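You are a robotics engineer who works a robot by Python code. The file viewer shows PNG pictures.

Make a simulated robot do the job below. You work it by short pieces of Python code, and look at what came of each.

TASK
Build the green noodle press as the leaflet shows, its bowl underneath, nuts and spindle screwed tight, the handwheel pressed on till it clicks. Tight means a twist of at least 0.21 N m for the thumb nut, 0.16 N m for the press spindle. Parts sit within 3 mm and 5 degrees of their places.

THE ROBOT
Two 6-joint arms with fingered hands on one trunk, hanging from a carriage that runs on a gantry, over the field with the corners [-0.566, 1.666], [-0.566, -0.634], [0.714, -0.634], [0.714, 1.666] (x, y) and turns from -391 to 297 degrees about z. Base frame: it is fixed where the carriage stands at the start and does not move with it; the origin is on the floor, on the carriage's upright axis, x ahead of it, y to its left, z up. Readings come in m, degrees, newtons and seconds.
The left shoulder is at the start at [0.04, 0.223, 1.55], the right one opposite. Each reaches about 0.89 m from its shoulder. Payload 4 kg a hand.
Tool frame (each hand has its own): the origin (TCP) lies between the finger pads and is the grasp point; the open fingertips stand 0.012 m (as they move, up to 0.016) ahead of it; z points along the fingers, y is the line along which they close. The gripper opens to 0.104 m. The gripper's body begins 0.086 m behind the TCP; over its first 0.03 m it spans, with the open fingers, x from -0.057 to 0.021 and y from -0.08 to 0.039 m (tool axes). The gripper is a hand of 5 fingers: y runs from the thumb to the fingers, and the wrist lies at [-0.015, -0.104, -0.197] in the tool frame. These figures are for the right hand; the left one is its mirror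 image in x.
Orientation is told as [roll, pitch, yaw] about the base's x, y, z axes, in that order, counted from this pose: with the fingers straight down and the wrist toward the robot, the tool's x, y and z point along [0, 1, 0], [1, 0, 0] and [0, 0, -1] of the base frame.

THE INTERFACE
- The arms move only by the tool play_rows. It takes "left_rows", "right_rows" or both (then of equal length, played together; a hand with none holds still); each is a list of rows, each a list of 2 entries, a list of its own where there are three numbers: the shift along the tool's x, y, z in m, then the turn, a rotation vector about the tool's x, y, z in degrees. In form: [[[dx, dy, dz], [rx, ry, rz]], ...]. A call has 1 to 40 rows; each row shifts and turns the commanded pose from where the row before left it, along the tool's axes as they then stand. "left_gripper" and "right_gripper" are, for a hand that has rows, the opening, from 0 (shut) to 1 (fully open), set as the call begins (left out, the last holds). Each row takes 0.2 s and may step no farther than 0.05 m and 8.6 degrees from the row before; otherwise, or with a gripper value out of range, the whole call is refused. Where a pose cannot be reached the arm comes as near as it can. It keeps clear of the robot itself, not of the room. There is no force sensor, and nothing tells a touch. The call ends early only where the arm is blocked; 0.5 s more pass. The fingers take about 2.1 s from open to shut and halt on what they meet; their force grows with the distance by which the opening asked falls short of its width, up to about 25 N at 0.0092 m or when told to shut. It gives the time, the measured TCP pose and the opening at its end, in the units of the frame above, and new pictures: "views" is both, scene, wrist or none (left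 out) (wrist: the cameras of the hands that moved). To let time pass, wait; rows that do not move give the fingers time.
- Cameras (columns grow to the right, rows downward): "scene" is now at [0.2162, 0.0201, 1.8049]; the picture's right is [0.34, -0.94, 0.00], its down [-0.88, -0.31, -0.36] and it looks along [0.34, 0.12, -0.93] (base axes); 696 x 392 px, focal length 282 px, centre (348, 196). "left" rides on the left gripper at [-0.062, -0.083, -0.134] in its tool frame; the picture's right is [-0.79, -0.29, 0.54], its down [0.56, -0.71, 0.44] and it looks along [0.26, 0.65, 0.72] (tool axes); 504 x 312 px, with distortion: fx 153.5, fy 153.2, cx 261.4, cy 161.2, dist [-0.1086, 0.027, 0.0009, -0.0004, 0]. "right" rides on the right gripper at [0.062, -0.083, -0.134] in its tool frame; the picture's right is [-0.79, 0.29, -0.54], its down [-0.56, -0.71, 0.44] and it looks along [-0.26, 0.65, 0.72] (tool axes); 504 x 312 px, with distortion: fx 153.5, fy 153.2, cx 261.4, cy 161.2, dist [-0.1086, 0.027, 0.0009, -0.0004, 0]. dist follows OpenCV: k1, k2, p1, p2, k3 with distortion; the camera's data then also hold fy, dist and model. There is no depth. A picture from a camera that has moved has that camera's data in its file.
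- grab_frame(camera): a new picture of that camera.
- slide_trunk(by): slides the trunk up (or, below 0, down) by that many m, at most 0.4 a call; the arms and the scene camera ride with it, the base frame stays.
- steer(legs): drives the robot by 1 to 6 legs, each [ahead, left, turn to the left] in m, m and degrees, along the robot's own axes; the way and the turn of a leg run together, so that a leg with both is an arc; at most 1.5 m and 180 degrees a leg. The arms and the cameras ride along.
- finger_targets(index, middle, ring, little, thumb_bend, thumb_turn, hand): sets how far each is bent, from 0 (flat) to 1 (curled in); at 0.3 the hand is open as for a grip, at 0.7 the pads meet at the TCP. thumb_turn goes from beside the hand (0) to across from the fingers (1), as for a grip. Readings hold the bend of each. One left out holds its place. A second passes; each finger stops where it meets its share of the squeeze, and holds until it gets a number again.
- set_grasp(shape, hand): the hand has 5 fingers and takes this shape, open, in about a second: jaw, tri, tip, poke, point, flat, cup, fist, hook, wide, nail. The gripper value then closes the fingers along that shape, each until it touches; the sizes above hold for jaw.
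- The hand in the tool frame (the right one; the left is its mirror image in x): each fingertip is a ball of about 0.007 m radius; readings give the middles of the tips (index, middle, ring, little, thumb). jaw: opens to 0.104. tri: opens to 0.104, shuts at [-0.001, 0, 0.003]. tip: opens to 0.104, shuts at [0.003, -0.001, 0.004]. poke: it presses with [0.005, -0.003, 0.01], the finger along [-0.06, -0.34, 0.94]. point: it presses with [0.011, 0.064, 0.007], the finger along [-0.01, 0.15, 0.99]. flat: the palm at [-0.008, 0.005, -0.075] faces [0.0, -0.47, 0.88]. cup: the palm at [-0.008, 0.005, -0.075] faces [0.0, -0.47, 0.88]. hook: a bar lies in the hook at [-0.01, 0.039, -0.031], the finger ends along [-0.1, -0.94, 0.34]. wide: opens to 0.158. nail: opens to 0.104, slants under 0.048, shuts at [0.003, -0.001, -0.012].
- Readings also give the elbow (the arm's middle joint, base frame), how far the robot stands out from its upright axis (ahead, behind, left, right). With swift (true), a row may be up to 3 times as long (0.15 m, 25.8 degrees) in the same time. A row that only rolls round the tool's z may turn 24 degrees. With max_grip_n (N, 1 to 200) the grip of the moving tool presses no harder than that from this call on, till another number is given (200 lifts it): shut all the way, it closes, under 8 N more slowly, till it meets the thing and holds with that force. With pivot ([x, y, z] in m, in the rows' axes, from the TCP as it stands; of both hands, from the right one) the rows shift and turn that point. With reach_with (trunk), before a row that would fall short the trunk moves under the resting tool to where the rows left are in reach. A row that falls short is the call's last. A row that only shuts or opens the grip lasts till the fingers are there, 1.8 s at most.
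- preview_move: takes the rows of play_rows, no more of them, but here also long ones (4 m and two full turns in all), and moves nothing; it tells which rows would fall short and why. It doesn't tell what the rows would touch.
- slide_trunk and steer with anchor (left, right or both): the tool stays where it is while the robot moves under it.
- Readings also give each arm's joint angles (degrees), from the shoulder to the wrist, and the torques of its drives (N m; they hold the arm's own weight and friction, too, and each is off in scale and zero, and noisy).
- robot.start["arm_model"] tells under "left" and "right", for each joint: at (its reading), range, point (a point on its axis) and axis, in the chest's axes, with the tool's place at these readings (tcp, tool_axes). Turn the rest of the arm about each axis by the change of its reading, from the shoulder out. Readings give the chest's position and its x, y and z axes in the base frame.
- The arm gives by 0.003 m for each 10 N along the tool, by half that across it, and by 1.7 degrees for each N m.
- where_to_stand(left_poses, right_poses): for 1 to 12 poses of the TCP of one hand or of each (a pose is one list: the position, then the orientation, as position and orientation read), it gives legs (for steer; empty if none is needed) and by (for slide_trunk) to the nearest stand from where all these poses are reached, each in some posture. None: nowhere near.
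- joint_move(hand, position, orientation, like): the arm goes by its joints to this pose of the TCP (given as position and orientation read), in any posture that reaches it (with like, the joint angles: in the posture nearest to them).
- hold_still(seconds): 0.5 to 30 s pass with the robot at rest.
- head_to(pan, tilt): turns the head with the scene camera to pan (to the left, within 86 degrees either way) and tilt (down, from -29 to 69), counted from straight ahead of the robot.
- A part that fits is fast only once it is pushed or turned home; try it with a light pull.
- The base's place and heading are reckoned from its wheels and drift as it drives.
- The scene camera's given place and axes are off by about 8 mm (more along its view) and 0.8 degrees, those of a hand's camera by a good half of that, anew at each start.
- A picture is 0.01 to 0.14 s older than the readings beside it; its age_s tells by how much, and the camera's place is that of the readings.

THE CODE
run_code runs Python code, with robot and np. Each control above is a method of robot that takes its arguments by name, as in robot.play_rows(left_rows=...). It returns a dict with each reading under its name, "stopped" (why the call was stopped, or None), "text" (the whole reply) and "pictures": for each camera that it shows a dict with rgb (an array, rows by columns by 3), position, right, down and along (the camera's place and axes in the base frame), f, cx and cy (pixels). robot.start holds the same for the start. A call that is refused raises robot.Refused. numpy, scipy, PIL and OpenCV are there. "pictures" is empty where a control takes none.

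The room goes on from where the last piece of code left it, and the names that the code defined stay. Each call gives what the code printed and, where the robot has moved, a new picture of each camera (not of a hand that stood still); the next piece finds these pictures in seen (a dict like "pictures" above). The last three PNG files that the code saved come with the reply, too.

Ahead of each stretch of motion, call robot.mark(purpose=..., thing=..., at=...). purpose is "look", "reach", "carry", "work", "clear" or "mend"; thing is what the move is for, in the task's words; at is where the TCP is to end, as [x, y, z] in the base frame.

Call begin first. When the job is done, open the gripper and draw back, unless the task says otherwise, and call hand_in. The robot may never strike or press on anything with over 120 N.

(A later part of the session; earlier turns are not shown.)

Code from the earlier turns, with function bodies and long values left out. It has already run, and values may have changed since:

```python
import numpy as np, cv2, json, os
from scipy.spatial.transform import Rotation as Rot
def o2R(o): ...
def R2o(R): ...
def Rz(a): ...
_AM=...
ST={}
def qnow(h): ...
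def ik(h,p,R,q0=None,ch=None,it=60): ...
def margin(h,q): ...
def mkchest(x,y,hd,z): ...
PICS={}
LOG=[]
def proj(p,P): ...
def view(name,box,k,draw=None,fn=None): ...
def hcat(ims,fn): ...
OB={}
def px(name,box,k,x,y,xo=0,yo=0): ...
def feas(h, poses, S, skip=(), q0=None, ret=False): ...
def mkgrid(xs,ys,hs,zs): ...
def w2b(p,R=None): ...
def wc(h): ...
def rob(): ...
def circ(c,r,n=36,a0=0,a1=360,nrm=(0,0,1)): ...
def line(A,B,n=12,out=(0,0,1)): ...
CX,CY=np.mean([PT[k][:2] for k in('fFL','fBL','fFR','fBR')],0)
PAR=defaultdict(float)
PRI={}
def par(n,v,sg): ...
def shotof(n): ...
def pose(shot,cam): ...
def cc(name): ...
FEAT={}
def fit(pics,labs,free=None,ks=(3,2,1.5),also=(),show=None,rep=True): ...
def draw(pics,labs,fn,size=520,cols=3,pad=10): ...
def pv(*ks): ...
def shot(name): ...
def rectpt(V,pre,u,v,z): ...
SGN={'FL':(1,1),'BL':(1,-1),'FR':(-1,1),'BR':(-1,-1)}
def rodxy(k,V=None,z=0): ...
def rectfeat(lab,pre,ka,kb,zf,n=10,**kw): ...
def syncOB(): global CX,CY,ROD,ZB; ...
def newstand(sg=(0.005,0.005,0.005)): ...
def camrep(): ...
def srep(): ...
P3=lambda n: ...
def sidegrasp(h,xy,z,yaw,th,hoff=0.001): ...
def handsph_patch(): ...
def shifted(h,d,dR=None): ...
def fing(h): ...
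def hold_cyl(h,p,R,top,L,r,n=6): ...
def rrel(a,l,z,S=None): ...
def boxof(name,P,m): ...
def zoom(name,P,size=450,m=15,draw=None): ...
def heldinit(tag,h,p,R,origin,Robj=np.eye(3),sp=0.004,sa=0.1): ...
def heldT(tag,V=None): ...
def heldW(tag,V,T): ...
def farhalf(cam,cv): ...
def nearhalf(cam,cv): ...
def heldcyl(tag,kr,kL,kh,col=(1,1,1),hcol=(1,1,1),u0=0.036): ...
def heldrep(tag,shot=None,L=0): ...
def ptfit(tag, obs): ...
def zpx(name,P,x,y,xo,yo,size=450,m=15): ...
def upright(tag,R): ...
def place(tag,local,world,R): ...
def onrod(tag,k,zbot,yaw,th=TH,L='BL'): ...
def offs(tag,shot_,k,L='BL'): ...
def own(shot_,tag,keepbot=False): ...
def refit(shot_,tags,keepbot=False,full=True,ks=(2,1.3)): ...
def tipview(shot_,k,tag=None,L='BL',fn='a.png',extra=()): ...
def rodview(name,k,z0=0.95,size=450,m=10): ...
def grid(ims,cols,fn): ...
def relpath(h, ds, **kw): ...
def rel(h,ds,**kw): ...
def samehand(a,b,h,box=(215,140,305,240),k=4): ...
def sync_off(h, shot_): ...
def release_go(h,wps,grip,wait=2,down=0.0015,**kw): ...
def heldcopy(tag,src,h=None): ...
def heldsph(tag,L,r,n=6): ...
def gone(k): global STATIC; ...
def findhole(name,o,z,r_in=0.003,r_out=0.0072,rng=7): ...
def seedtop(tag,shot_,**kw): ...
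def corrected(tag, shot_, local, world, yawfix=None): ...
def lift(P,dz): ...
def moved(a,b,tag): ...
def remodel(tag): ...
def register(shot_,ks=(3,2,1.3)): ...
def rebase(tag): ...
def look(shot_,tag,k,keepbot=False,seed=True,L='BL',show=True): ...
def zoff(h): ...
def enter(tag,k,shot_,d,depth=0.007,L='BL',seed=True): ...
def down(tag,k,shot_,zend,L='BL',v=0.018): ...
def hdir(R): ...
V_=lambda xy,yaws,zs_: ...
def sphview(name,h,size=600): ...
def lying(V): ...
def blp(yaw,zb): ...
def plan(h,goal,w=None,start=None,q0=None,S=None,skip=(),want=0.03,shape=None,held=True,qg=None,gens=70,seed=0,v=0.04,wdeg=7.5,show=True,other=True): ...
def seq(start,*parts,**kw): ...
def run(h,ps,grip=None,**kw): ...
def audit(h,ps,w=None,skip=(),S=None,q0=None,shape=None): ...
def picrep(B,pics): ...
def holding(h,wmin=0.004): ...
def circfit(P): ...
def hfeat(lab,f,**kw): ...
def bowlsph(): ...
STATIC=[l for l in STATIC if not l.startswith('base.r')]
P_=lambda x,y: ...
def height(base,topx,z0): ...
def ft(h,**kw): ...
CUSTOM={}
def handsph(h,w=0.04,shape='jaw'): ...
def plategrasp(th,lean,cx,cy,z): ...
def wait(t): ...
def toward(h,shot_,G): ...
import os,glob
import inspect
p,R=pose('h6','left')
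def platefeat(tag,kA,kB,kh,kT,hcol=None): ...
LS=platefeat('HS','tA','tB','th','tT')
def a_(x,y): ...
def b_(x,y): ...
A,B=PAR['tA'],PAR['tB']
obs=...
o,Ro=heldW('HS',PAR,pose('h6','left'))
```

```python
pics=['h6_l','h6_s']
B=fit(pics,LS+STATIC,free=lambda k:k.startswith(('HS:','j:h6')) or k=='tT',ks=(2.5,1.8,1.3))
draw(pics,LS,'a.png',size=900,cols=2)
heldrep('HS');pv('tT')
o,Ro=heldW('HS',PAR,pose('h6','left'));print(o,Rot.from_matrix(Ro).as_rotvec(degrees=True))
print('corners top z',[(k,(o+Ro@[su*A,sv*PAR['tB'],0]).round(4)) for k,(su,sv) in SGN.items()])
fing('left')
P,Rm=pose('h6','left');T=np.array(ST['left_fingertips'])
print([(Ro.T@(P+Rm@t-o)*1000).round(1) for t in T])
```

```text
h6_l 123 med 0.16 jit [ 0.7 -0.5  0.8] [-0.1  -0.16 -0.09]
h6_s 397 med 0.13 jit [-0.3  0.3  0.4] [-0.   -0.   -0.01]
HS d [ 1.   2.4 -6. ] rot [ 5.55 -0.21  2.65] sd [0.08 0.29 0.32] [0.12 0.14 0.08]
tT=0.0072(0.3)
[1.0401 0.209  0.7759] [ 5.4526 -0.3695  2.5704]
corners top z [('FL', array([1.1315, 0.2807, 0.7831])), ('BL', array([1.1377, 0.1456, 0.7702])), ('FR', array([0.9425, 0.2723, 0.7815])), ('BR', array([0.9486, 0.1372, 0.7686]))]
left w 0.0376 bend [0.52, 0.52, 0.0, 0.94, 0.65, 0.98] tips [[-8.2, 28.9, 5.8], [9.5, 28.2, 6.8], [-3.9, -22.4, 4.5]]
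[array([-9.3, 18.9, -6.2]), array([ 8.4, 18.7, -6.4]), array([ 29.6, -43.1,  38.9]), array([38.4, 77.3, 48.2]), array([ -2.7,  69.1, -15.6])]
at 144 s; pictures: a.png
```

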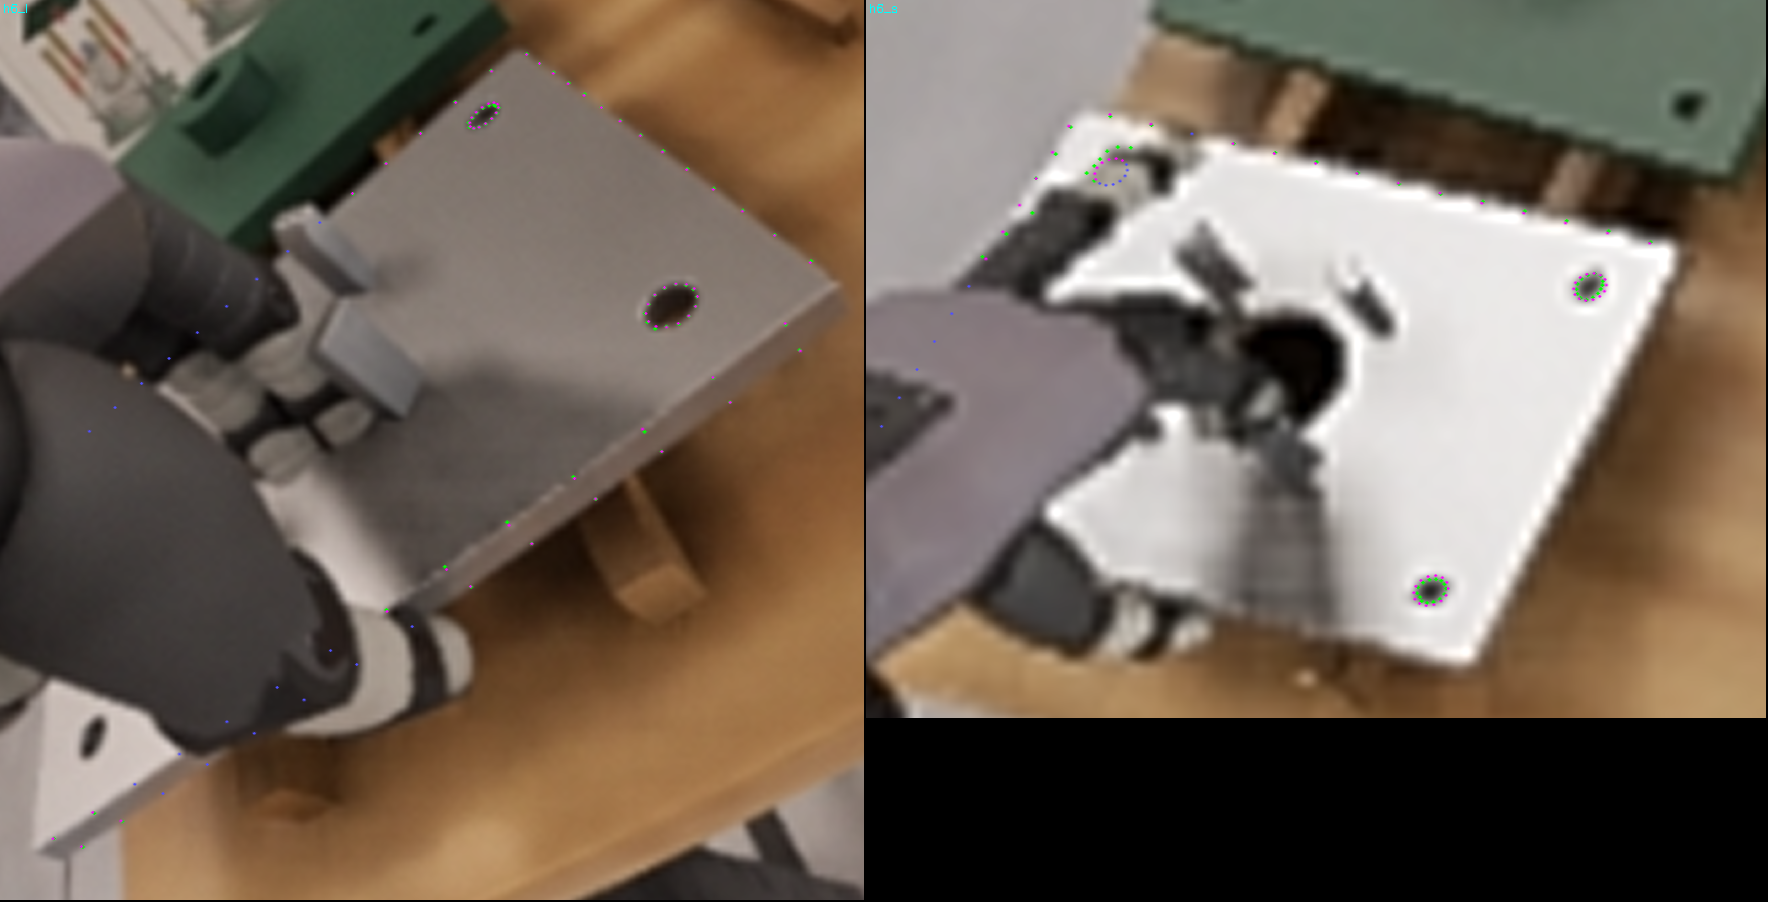

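```python
p,R=pose('h5','left')
heldinit('HS5','left',p,R,[1.0401,0.209,0.7695],Rz(2.5),sp=0.01,sa=0.15)
L5=platefeat('HS5','tA','tB','th','tT')
pics=['h5_l','h5_s']
B=fit(pics,L5+STATIC,free=lambda k:k.startswith(('HS5:','j:h5')),ks=(6,4,2.5,1.8,1.3))
draw(pics,L5,'a.png',size=900,cols=2)
o5,Ro5=heldW('HS5',PAR,pose('h5','left'));print(o5,Rot.from_matrix(Ro5).as_rotvec(degrees=True))
for n in ('h4','h5','h6'):
    st=PICS[n+'_l']['st'];print(n,st['time'],st['left_position'],st['left_orientation'],st['left_bend'],[k for k in st if 'torq' in k],st[[k for k in st if 'torq' in k and 'left' in k][0]]);print(st['left_fingertips'])
P,Rm=pose('h5','left');T=np.array(PICS['h5_l']['st']['left_fingertips'])
print([(Ro5.T@(P+Rm@t-o5)*1000).round(1) for t in T])
hcat([view(n,(180,100,330,250),4) for n in ('h4_l','h5_l','h6_l')],'b.png')
```

```text
h5_l 117 med 0.20 jit [ 0.9 -0.2  0.7] [ 0.01 -0.12 -0.1 ]
h5_s 403 med 0.12 jit [-0.2  0.3  0.4] [-0. -0. -0.]
[1.0381 0.2078 0.7689] [-0.2902 -0.2031  1.7487]
h4 141.0 [1.0365, 0.2578, 0.7627] [3.4, -7.0, -90.0] [0.48, 0.48, 0.0, 0.86, 0.48, 0.99] ['left_joint torques', 'right_joint torques'] [5.03, 14.6, -0.58, 3.34, -0.65, 0.75, -0.08]
[[-0.0091, 0.0361, 0.0041], [0.0106, 0.0365, 0.0041], [0.0354, 0.0972, -0.0232], [0.0384, -0.0222, -0.0371], [-0.0008, -0.0371, 0.0033]]
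h5 142.8 [1.036, 0.2577, 0.7632] [3.4, -7.2, -90.2] [0.51, 0.52, 0.0, 0.94, 0.64, 0.98] ['left_joint torques', 'right_joint torques'] [5.38, 15.23, -0.53, 3.16, -0.8, 0.74, 0.04]
[[-0.0085, 0.0298, 0.0061], [0.011, 0.0287, 0.0068], [0.0354, 0.0972, -0.0232], [0.0403, -0.0207, -0.0563], [-0.0044, -0.0242, 0.0045]]
h6 144.0 [1.0377, 0.2576, 0.7739] [3.3, -6.7, -90.0] [0.52, 0.52, 0.0, 0.94, 0.65, 0.98] ['left_joint torques', 'right_joint torques'] [5.63, 16.98, -0.46, 4.5, -0.93, 1.6, 0.04]
[[-0.0082, 0.0289, 0.0058], [0.0095, 0.0282, 0.0068], [0.0354, 0.0972, -0.0232], [0.0404, -0.0188, -0.0575], [-0.0039, -0.0224, 0.0045]]
[array([-9. , 20. , -6.7]), array([10.5, 20.5, -6.4]), array([ 30.8, -44.6,  32.9]), array([38.1, 76.3, 52. ]), array([ -3.1,  73.7, -11.3])]
at 144 s; pictures: a.png, b.png
```

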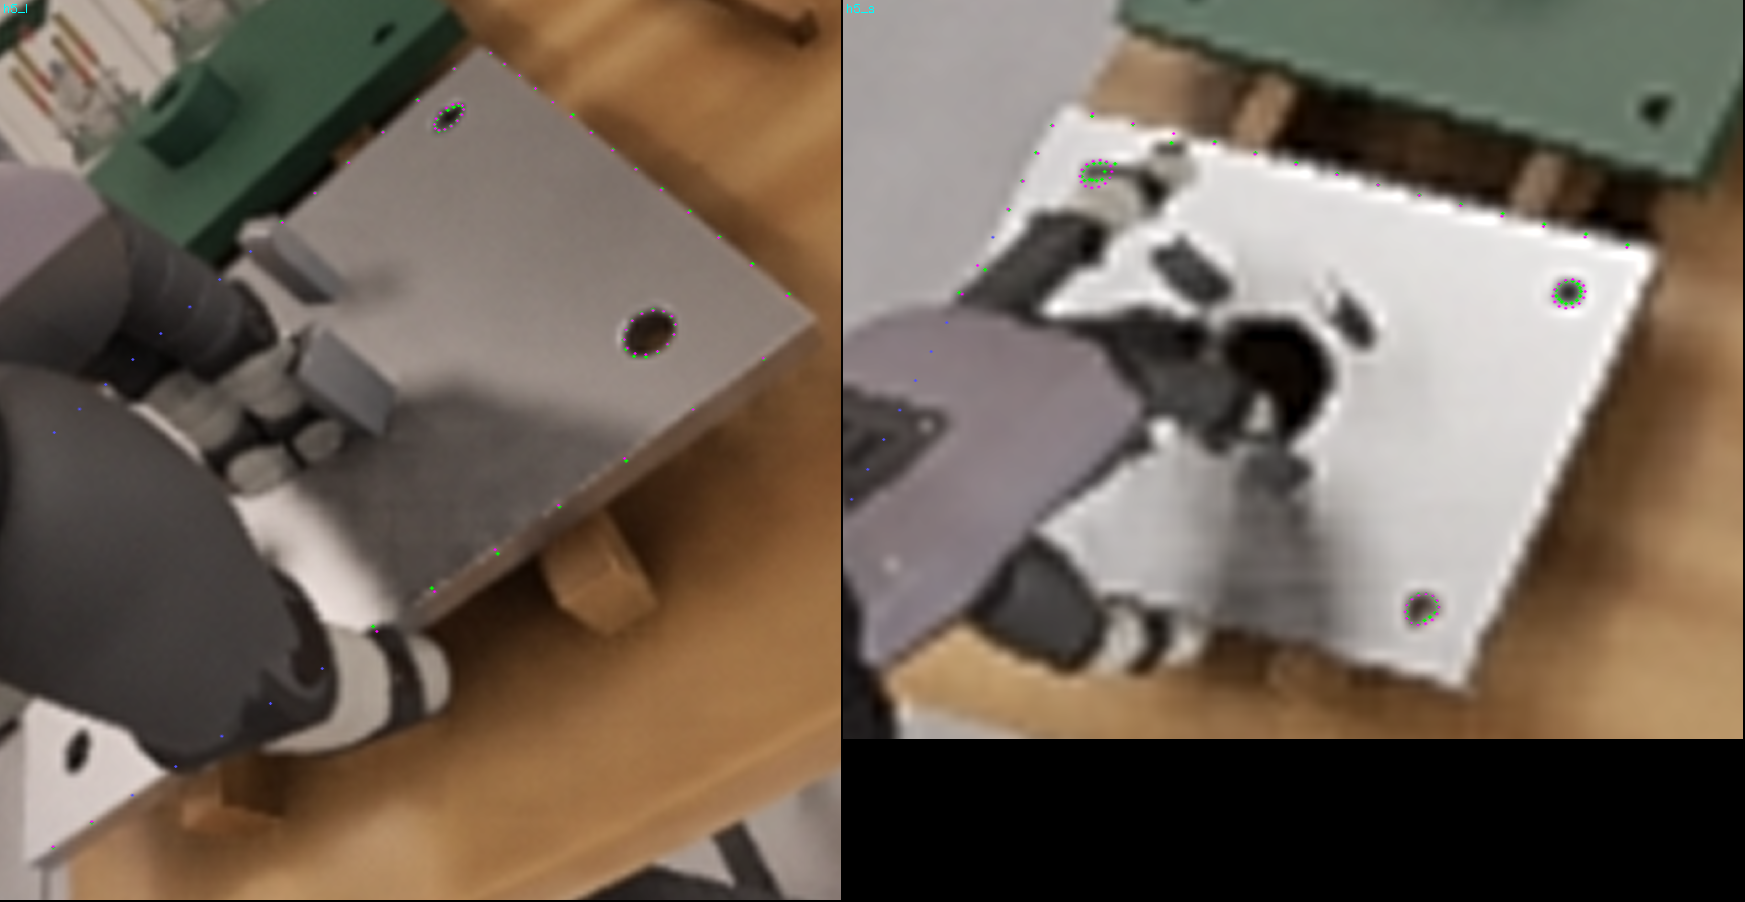

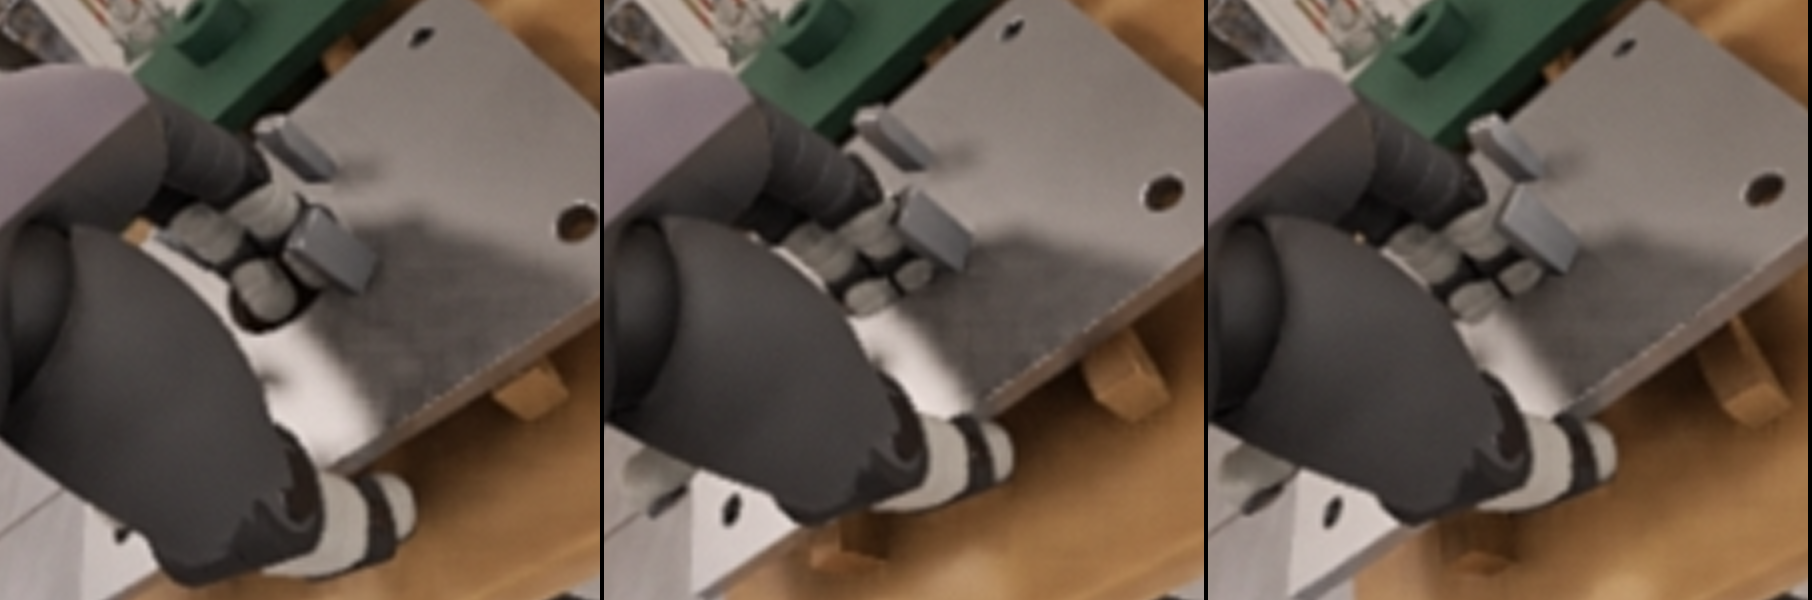

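```python
ims=[]
for n,tag in (('h4',None),('h5','HS5'),('h6','HS')):
    cam=cc(n+'_l');P,Rm=pose(n,'left');T=np.array(PICS[n+'_l']['st']['left_fingertips'])
    box=(205,145,300,240);k=6.5
    M=np.array([[1/k,0,box[0]],[0,1/k,box[1]]]);t=cv2.warpAffine(cam['rgb'],M,(int(95*k),int(95*k)),flags=cv2.INTER_CUBIC|cv2.WARP_INVERSE_MAP)
    t=np.clip((t/255.)**0.8*300,0,255).astype(np.uint8)
    def dots(X,c):
        for q in (proj(cam,X)-box[:2])*k: cv2.circle(t,tuple(int(z) for z in np.round(q*16)),14,c,-1,cv2.LINE_AA,4)
    for i in (0,1,4):
        c_=P+Rm@T[i];dots(circ(c_,0.007,24,nrm=c_-cam['position'])[0],(0,255,0))
    if tag: o_,R_=heldW(tag,PAR,(P,Rm))
    else: o_,R_=np.array([PAR['tx'],PAR['ty'],PAR['tz']]),np.eye(3)
    dots(circ(o_,PAR['tH'],50,nrm=R_[:,2])[0],(255,0,255))
    ims.append(t)
grid(ims,3,'a.png')
print([ (l.get('time'),l.get('left_bend')) for l in LOG[-6:]])
```

```text
[(130.5, [0.25, 0.25, 0.24, 0.17, 0.0, 0.97]), (134.4, [0.45, 0.44, 0.44, 0.44, 0.45, 0.99]), (139.5, [0.48, 0.48, 0.0, 0.82, 0.48, 0.99]), (141.0, [0.48, 0.48, 0.0, 0.86, 0.48, 0.99]), (141.7, [0.48, 0.48, 0.0, 0.89, 0.48, 0.99]), (144.0, [0.52, 0.52, 0.0, 0.94, 0.65, 0.98])]
at 144 s; pictures: a.png
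```

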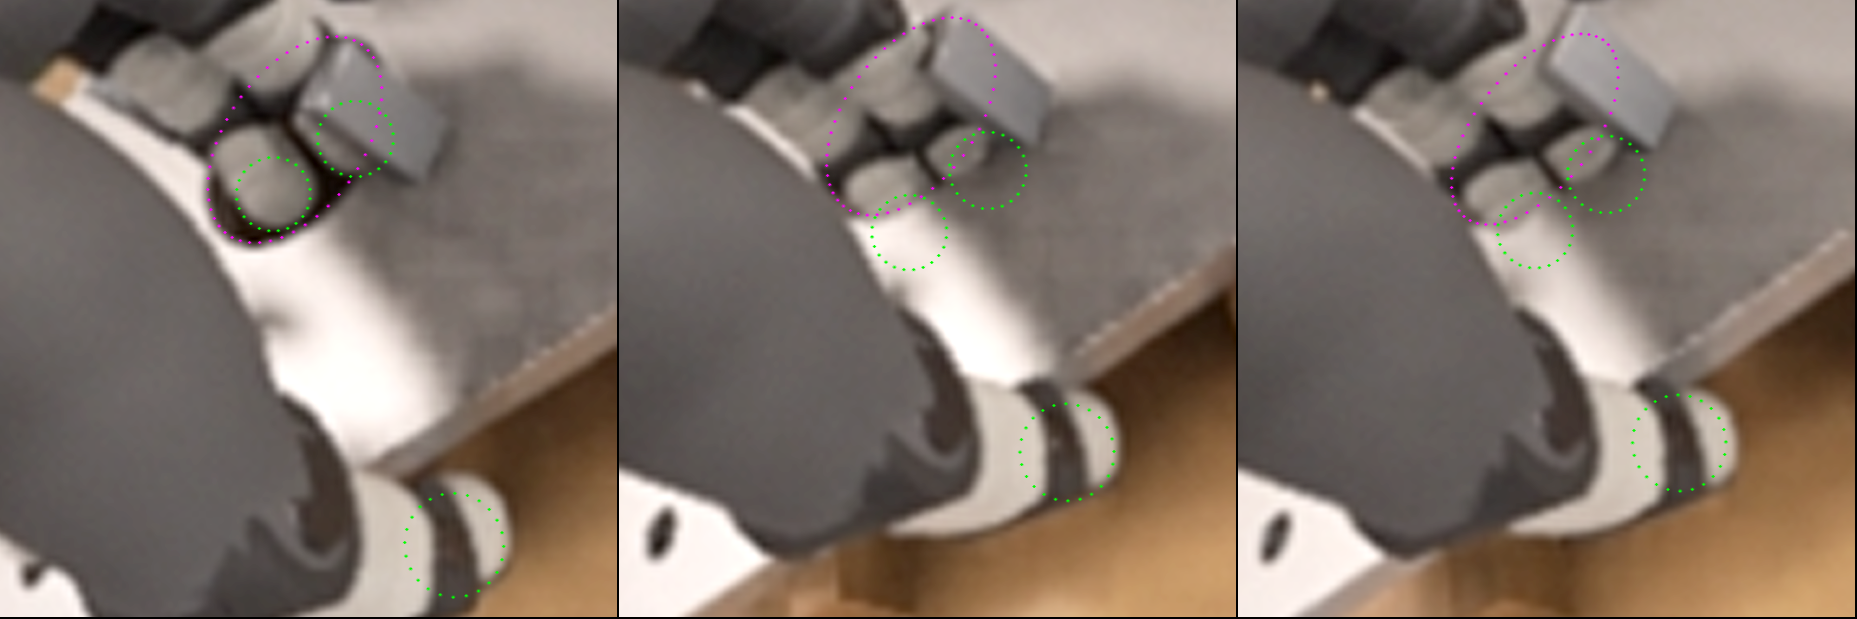

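```python
for n,p_ in PICS.items():
    if p_['cam'] in('left','right'):
        h=p_['cam'];b=p_['st'].get(h+'_bend')
        if b and b[0]<0.47 and (h=='left' or b[0]<0.4): print(n,p_['st'][h+'_shape'],b,p_['st'][h+'_grip_width'],(np.array(p_['st'][h+'_fingertips'])*1000).round(0).astype(int).tolist())
```

```text
0_r jaw [0.3, 0.3, 0.3, 0.3, 0.3, 0.98] 0.1035 [[11, 58, 3], [-10, 59, 4], [-31, 59, 0], [-55, 56, -18], [0, -58, 2]]
0_l jaw [0.3, 0.3, 0.3, 0.3, 0.3, 0.98] 0.1037 [[-11, 58, 3], [10, 59, 4], [31, 59, 0], [54, 55, -17], [0, -58, 2]]
1_l jaw [0.3, 0.3, 0.3, 0.3, 0.3, 0.98] 0.1039 [[-11, 58, 3], [10, 59, 4], [31, 59, 0], [54, 55, -17], [0, -58, 2]]
1_r jaw [0.3, 0.3, 0.3, 0.3, 0.3, 0.98] 0.1037 [[11, 58, 3], [-10, 59, 4], [-31, 59, 0], [-55, 56, -18], [0, -58, 2]]
lf1_l jaw [0.3, 0.3, 0.3, 0.3, 0.3, 0.98] 0.104 [[-11, 58, 3], [10, 59, 4], [31, 59, 0], [54, 55, -17], [0, -58, 2]]
lf2_l jaw [0.3, 0.3, 0.3, 0.3, 0.3, 0.98] 0.104 [[-11, 58, 3], [10, 59, 4], [31, 59, 0], [54, 55, -17], [0, -58, 2]]
g0_l wide [0.13, 0.17, 0.17, 0.11, 0.0, 0.96] 0.1458 [[-13, 84, -16], [10, 81, -13], [32, 78, -14], [59, 69, -30], [0, -81, -11]]
g1_l wide [0.22, 0.21, 0.19, 0.1, 0.0, 0.97] 0.1376 [[-13, 72, -6], [9, 75, -7], [33, 75, -10], [59, 69, -30], [1, -76, -8]]
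g4_l wide [0.2, 0.2, 0.18, 0.1, 0.0, 0.97] 0.1397 [[-13, 75, -8], [9, 77, -8], [33, 76, -11], [58, 69, -29], [0, -77, -9]]
g5_l wide [0.2, 0.2, 0.18, 0.07, 0.0, 0.97] 0.1397 [[-13, 75, -8], [9, 77, -8], [32, 77, -12], [59, 70, -31], [0, -77, -9]]
g6_l wide [0.32, 0.33, 0.37, 0.37, 0.38, 0.97] 0.1053 [[-11, 57, 3], [10, 54, 4], [31, 50, 0], [53, 49, -16], [0, -61, 0]]
g7_l wide [0.32, 0.34, 0.38, 0.39, 0.37, 0.97] 0.1023 [[-11, 57, 3], [10, 54, 4], [30, 50, -1], [53, 47, -14], [0, -63, 0]]
g8_l wide [0.31, 0.33, 0.38, 0.39, 0.36, 0.98] 0.1027 [[-11, 57, 3], [10, 54, 4], [30, 50, -1], [53, 47, -14], [0, -63, 0]]
g9_l wide [0.25, 0.25, 0.24, 0.17, 0.0, 0.97] 0.1234 [[-12, 68, -3], [10, 68, -1], [32, 68, -4], [58, 64, -26], [0, -69, -4]]
h0_l wide [0.45, 0.44, 0.44, 0.44, 0.45, 0.99] 0.0654 [[-8, 39, 4], [10, 39, 5], [29, 40, 0], [52, 40, -12], [0, -42, 2]]
at 144 s; pictures: none, as the robot has not moved
```

```python
def profile(n,x,res=0.00022,y0=-0.09,y1=0.09,z0=-0.075,z1=0.025):
    cam=cc(n);h=cam['cam'];P,Rm=pose(shotof(n),h)
    ys=np.arange(y0,y1,res);zs=np.arange(z0,z1,res);Y,Z=np.meshgrid(ys,zs)
    X=P+np.stack([np.full(Y.size,x),Y.ravel(),Z.ravel()],1)@Rm.T
    uv=proj(cam,X).astype(np.float32).reshape(*Y.shape,2)
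    t=cv2.remap(cam['rgb'],uv[...,0],uv[...,1],cv2.INTER_CUBIC);t=np.clip((t/255.)**0.75*290,0,255).astype(np.uint8)
    for y in np.arange(-0.08,0.081,0.02):
        for z in np.arange(-0.06,0.021,0.02): cv2.circle(t,(int((y-y0)/res),int((z-z0)/res)),2,(0,255,255),-1)
    for tp in cam['st'][h+'_fingertips']:
        if abs(tp[0]-x)<0.006: cv2.circle(t,(int((tp[1]-y0)/res),int((tp[2]-z0)/res)),int(0.007/res),(0,255,0),1)
    cv2.putText(t,'%s x=%.3f'%(n,x),(4,16),0,0.55,(255,255,0),1);return t
grid([profile('1_l',0),profile('1_l',-0.011),profile('1_l',0.031),profile('g7_l',-0.011),profile('h4_l',0),profile('h4_l',-0.009)],2,'a.png')
```

```text
at 144 s; pictures: a.png
```

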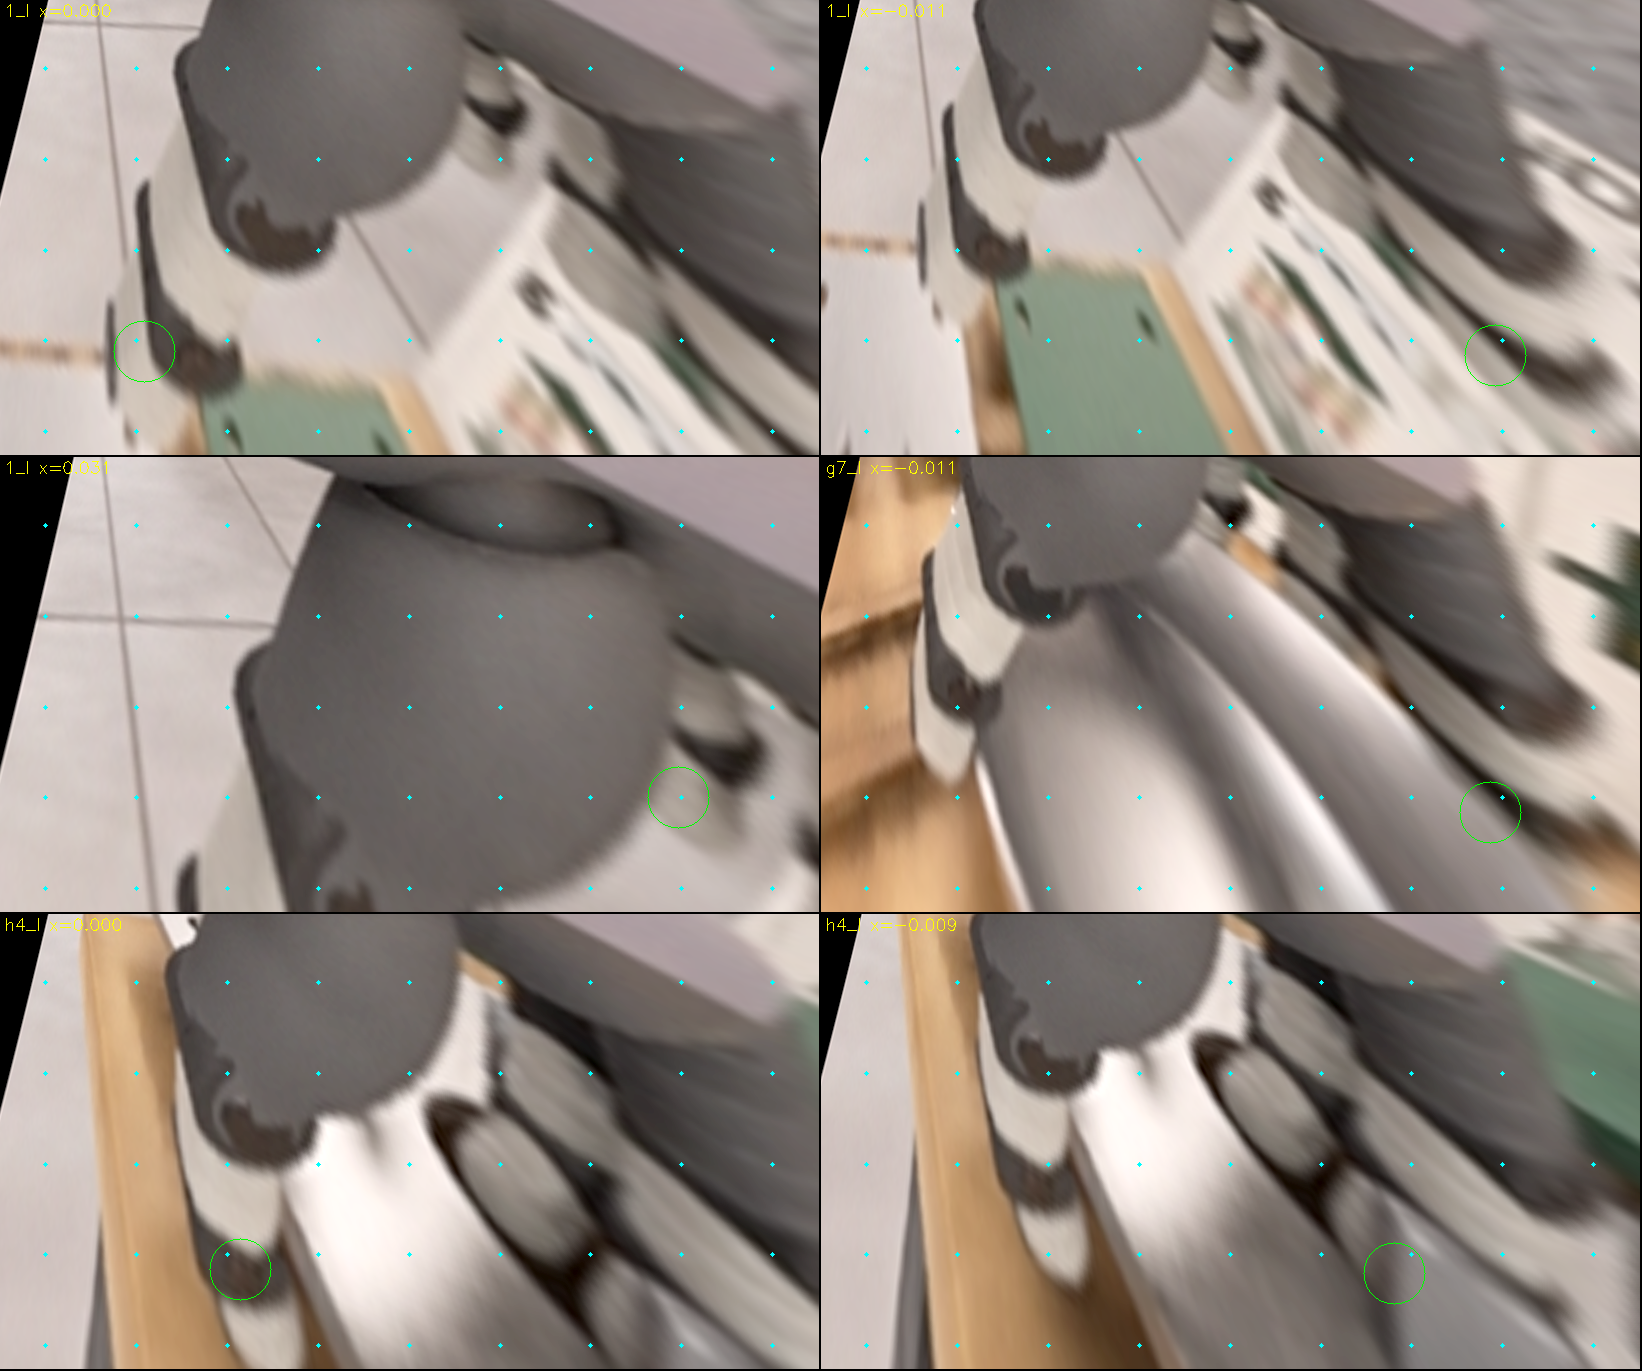

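```python
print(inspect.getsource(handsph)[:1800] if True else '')
print(CUSTOM)
RD=o2R([0,-12,-90])
print(RD.round(3))
for z in (0.84,0.94,1.045):
    p=np.array([CX-0.010,CY+0.019,z])
    q,e=ik('left',p,RD,qnow('left'),mkchest(*rob()));print(z,q.round(0),round(e,4),margin('left',q))
q,e=ik('left',[1.029,0.227,0.773],o2R([0,-12,-87.7]),qnow('left'));print(q.round(0),e,margin('left',q),qnow('left'))
print(_AM['left']['rng'])
```

```text
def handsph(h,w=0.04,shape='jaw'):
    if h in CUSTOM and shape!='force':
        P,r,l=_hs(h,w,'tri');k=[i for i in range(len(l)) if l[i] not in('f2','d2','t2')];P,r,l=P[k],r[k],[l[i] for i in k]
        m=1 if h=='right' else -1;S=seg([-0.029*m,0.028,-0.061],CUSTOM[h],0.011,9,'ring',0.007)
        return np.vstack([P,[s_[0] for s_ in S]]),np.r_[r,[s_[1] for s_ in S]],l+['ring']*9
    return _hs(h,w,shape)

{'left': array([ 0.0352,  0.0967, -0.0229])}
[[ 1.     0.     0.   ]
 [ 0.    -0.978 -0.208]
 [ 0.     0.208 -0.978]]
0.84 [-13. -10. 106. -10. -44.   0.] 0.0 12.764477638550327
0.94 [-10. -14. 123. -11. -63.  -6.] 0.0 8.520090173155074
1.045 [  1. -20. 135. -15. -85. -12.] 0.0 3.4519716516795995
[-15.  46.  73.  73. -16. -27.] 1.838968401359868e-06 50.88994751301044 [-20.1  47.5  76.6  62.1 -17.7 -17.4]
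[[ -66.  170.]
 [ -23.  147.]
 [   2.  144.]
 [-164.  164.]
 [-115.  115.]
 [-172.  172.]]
at 144 s; pictures: none, as the robot has not moved
```

```python
ins=[(np.array([CX-0.010,CY+0.019,z]),RD) for z in (1.05,0.94,0.84)]
G=mkgrid(np.arange(0.35,0.66,0.03),np.arange(0.55,0.85,0.03),np.arange(-120,-69,6),[1.3,1.33,1.361,1.4,1.44])
sc=feas('left',ins,G)
i=np.argsort(-sc)[:8];print(np.c_[G[i],sc[i]].round(3))
m=np.abs(G[:,3]-1.361)<1e-3
for hd in (-102,-96,-90,-84):
    print('hd',hd)
    for y in np.arange(0.55,0.85,0.03):
        k=m&(G[:,2]==hd)&(np.abs(G[:,1]-y)<1e-6);print('%.2f'%y,sc[k].round(0).astype(int))
```

```text
[[   0.35     0.82   -96.       1.33    33.711]
 [   0.38     0.82  -102.       1.361   33.066]
 [   0.35     0.79   -96.       1.361   32.948]
 [   0.35     0.82   -96.       1.361   32.578]
 [   0.41     0.82  -102.       1.361   32.033]
 [   0.35     0.82  -102.       1.361   31.979]
 [   0.35     0.82  -102.       1.33    31.613]
 [   0.38     0.82  -102.       1.33    31.399]]
hd -102
0.55 [-1 -1 -1 -1 -1 -1 -1 -1 -1 -1 -1]
0.58 [-1 -1 -1 -1 -1 -1 -1 -1 -1 -1 -1]
0.61 [-1 -1 -1 -1 -1 -1 -1 -1 -1 -1 -1]
0.64 [-1  1  1  2  3 -1 -1 -1 -1 -1 -1]
0.67 [ 7  5  5  6  8  3 -1 -1 -1 -1 -1]
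0.70 [11 10 10 11 13  8 -1 -1 -1 -1 -1]
0.73 [16 16 16 17 18 11  4 -1 -1 -1 -1]
0.76 [22 21 22 22 22 14  7  1 -1 -1 -1]
0.79 [28 27 28 28 23 17 10  5 -1 -1 -1]
0.82 [32 33 32 28 24 19 13  8  3 -1 -1]
hd -96
0.55 [-1 -1 -1 -1 -1 -1 -1 -1 -1 -1 -1]
0.58 [-1 -1 -1 -1 -1 -1 -1 -1 -1 -1 -1]
0.61 [ 0 -1  0  1 -1 -1 -1 -1 -1 -1 -1]
0.64 [ 4  4  5  6 -1 -1 -1 -1 -1 -1 -1]
0.67 [ 9  9 10 11  3 -1 -1 -1 -1 -1 -1]
0.70 [15 15 15 15  7 -1 -1 -1 -1 -1 -1]
0.73 [21 20 21 17  9  2 -1 -1 -1 -1 -1]
0.76 [27 27 25 19 12  5 -1 -1 -1 -1 -1]
0.79 [33 29 25 20 14  8  2 -1 -1 -1 -1]
0.82 [33 29 25 21 15 10  5  1 -1 -1 -1]
hd -90
0.55 [-1 -1 -1 -1 -1 -1 -1 -1 -1 -1 -1]
0.58 [-1 -1 -1 -1 -1 -1 -1 -1 -1 -1 -1]
0.61 [ 4  4  4 -1 -1 -1 -1 -1 -1 -1 -1]
0.64 [ 9  9 10  0 -1 -1 -1 -1 -1 -1 -1]
0.67 [14 14 13  3 -1 -1 -1 -1 -1 -1 -1]
0.70 [20 20 14  6 -1 -1 -1 -1 -1 -1 -1]
0.73 [26 23 15  8  1 -1 -1 -1 -1 -1 -1]
0.76 [27 23 16 10  3 -1 -1 -1 -1 -1 -1]
0.79 [27 23 17 11  6  0 -1 -1 -1 -1 -1]
0.82 [26 23 18 12  7  3 -1 -1 -1 -1 -1]
hd -84
0.55 [-1 -1 -1 -1 -1 -1 -1 -1 -1 -1 -1]
0.58 [ 3  3 -1 -1 -1 -1 -1 -1 -1 -1 -1]
0.61 [ 8  8 -1 -1 -1 -1 -1 -1 -1 -1 -1]
0.64 [14 11  1 -1 -1 -1 -1 -1 -1 -1 -1]
0.67 [19 12  3 -1 -1 -1 -1 -1 -1 -1 -1]
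0.70 [20 12  5 -1 -1 -1 -1 -1 -1 -1 -1]
0.73 [20 13  6 -1 -1 -1 -1 -1 -1 -1 -1]
0.76 [19 13  7  2 -1 -1 -1 -1 -1 -1 -1]
0.79 [19 14  9  3 -1 -1 -1 -1 -1 -1 -1]
0.82 [19 14 10  5  1 -1 -1 -1 -1 -1 -1]
at 144 s; pictures: none, as the robot has not moved
```

```python
p,R=wc('left');print(p,R2o(R))
robot.mark(purpose='mend',thing='steel plate',at=[float(v) for v in w2b(p+[0,0,-0.0135])])
rel('left',[[0,0,-0.0135]],v=0.006)
ft('left',index=0.44,middle=0.44,thumb_bend=0.3,little=0.26)
shot('h7')
p,R=pose('h7','left')
heldinit('HS7','left',p,R,[1.0395,0.2085,0.7691],Rz(2.5),sp=0.01,sa=0.15)
L7=platefeat('HS7','tA','tB','th','tT')
pics=['h7_l','h7_s']
B=fit(pics,L7+STATIC,free=lambda k:k.startswith(('HS7:','j:h7')),ks=(4,2.5,1.8,1.3))
draw(pics,L7,'a.png',size=900,cols=2)
o7,Ro7=heldW('HS7',PAR,pose('h7','left'));print(o7,Rot.from_matrix(Ro7).as_rotvec(degrees=True))
P,Rm=pose('h7','left');T=np.array(ST['left_fingertips'])
print([(Ro7.T@(P+Rm@t-o7)*1000).round(1) for t in T])
```

```text
[1.037  0.2572 0.7751] [  3.213   -7.1981 -89.9164]
left t 145.6 p [1.0379 0.2579 0.7612] o [  3.5  -7.6 -90. ] w 0.0381 | off mm [ 0.6  0.9 -0.4] deg [-0.4  -0.28 -0.04]
[0.44, 0.44, 0.0, 0.67, 0.35, 1.0] [[-8.5, 41.3, 3.9], [10.0, 41.6, 4.5], [35.4, 97.2, -23.2], [47.1, 17.0, -19.4], [2.3, -59.5, 0.2]] 0.0861 None
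h7_l 122 med 0.17 jit [0.6 0.4 1.3] [0.08 0.09 0.01]
h7_s 405 med 0.12 jit [-0.2  0.3  0.4] [-0.   -0.   -0.01]
[1.04   0.2098 0.7695] [-0.0921 -0.0211  2.8085]
[array([-10.3,   7.4,  -5.8]), array([ 8.2,  6.2, -5.3]), array([ 29.3, -46.6,  30.3]), array([45.2, 31.9, 17.6]), array([  5.3, 107.3, -13.6])]
at 148 s; pictures: scene, left, a.png
```

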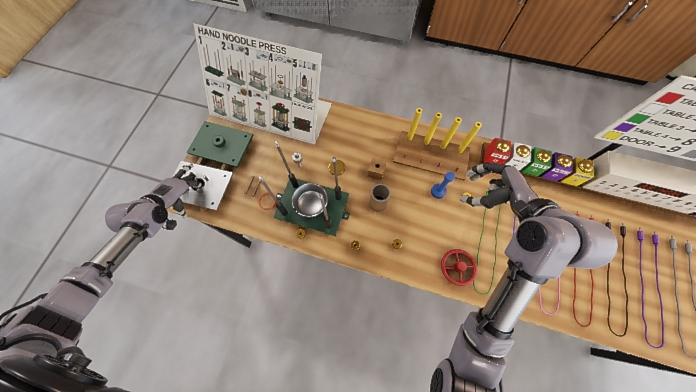

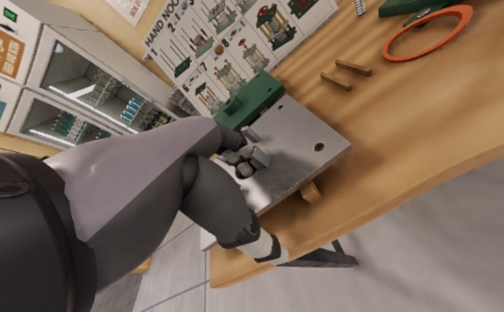

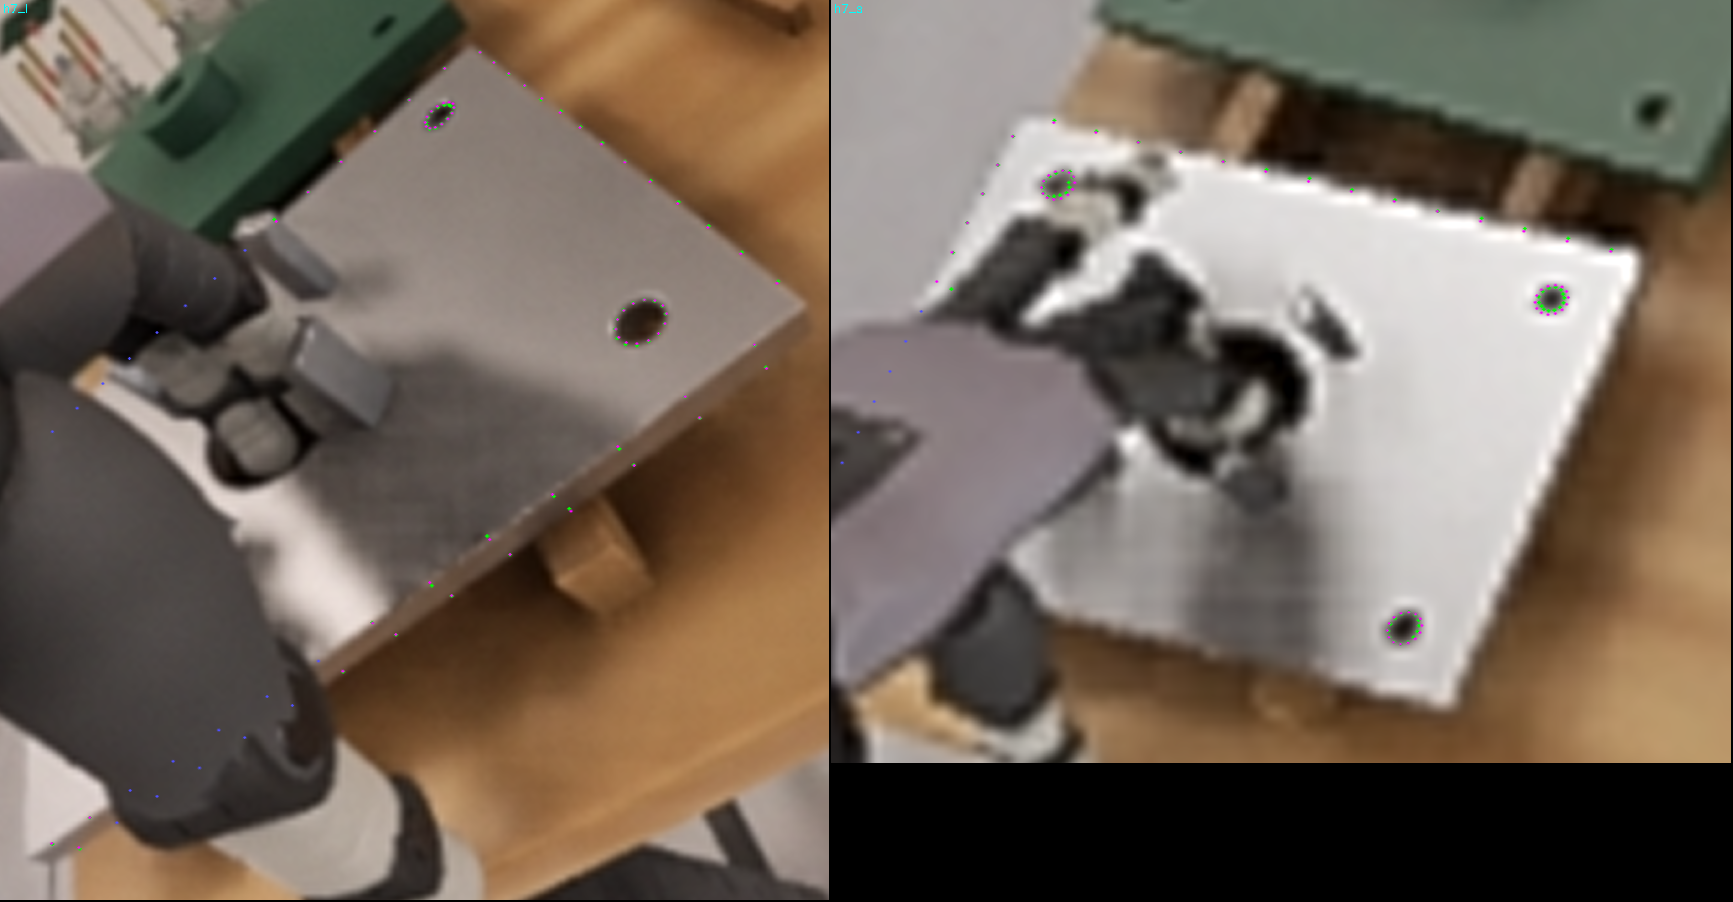

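```python
def studlines(o,R,ri=0.0307,t=0.005,w=0.011,hh=0.028):
    L=[]
    for su,sv in SGN.values():
        er=R@np.array([su,sv,0])/2**.5;et=R@np.array([-sv,su,0])/2**.5;ez=R[:,2]
        c=[o+er*a+et*b for a,b in((ri,-w/2),(ri,w/2),(ri+t,w/2),(ri+t,-w/2))]
        for i in range(4):
            L+=[line(c[i],c[(i+1)%4],5)[0],line(c[i],c[i]+ez*hh,10)[0],line(c[i]+ez*hh,c[(i+1)%4]+ez*hh,5)[0]]
    return np.vstack(L)
ims=[]
for n,(o_,R_) in (('h7_l',(o7,Ro7)),('h3_l',(np.array([PAR['tx'],PAR['ty'],PAR['tz']]),np.eye(3))),('h2_l',(np.array([PAR['tx'],PAR['ty'],PAR['tz']]),np.eye(3)))):
    cam=cc(n);X=studlines(o_,R_);uv=proj(cam,X);lo=uv.min(0)-6;k=620/(uv.max(0)+6-lo).max()
    t=cv2.warpAffine(cam['rgb'],np.array([[1/k,0,lo[0]],[0,1/k,lo[1]]]),(620,620),flags=cv2.INTER_CUBIC|cv2.WARP_INVERSE_MAP)
    t0=t.copy()
    for q in (uv-lo)*k: cv2.circle(t,tuple(int(z) for z in np.round(q*16)),16,(255,0,255),-1,cv2.LINE_AA,4)
    ims.append((t0,t))
grid([a for a,b in ims]+[b for a,b in ims],3,'a.png')
```

```text
at 148 s; pictures: a.png
```

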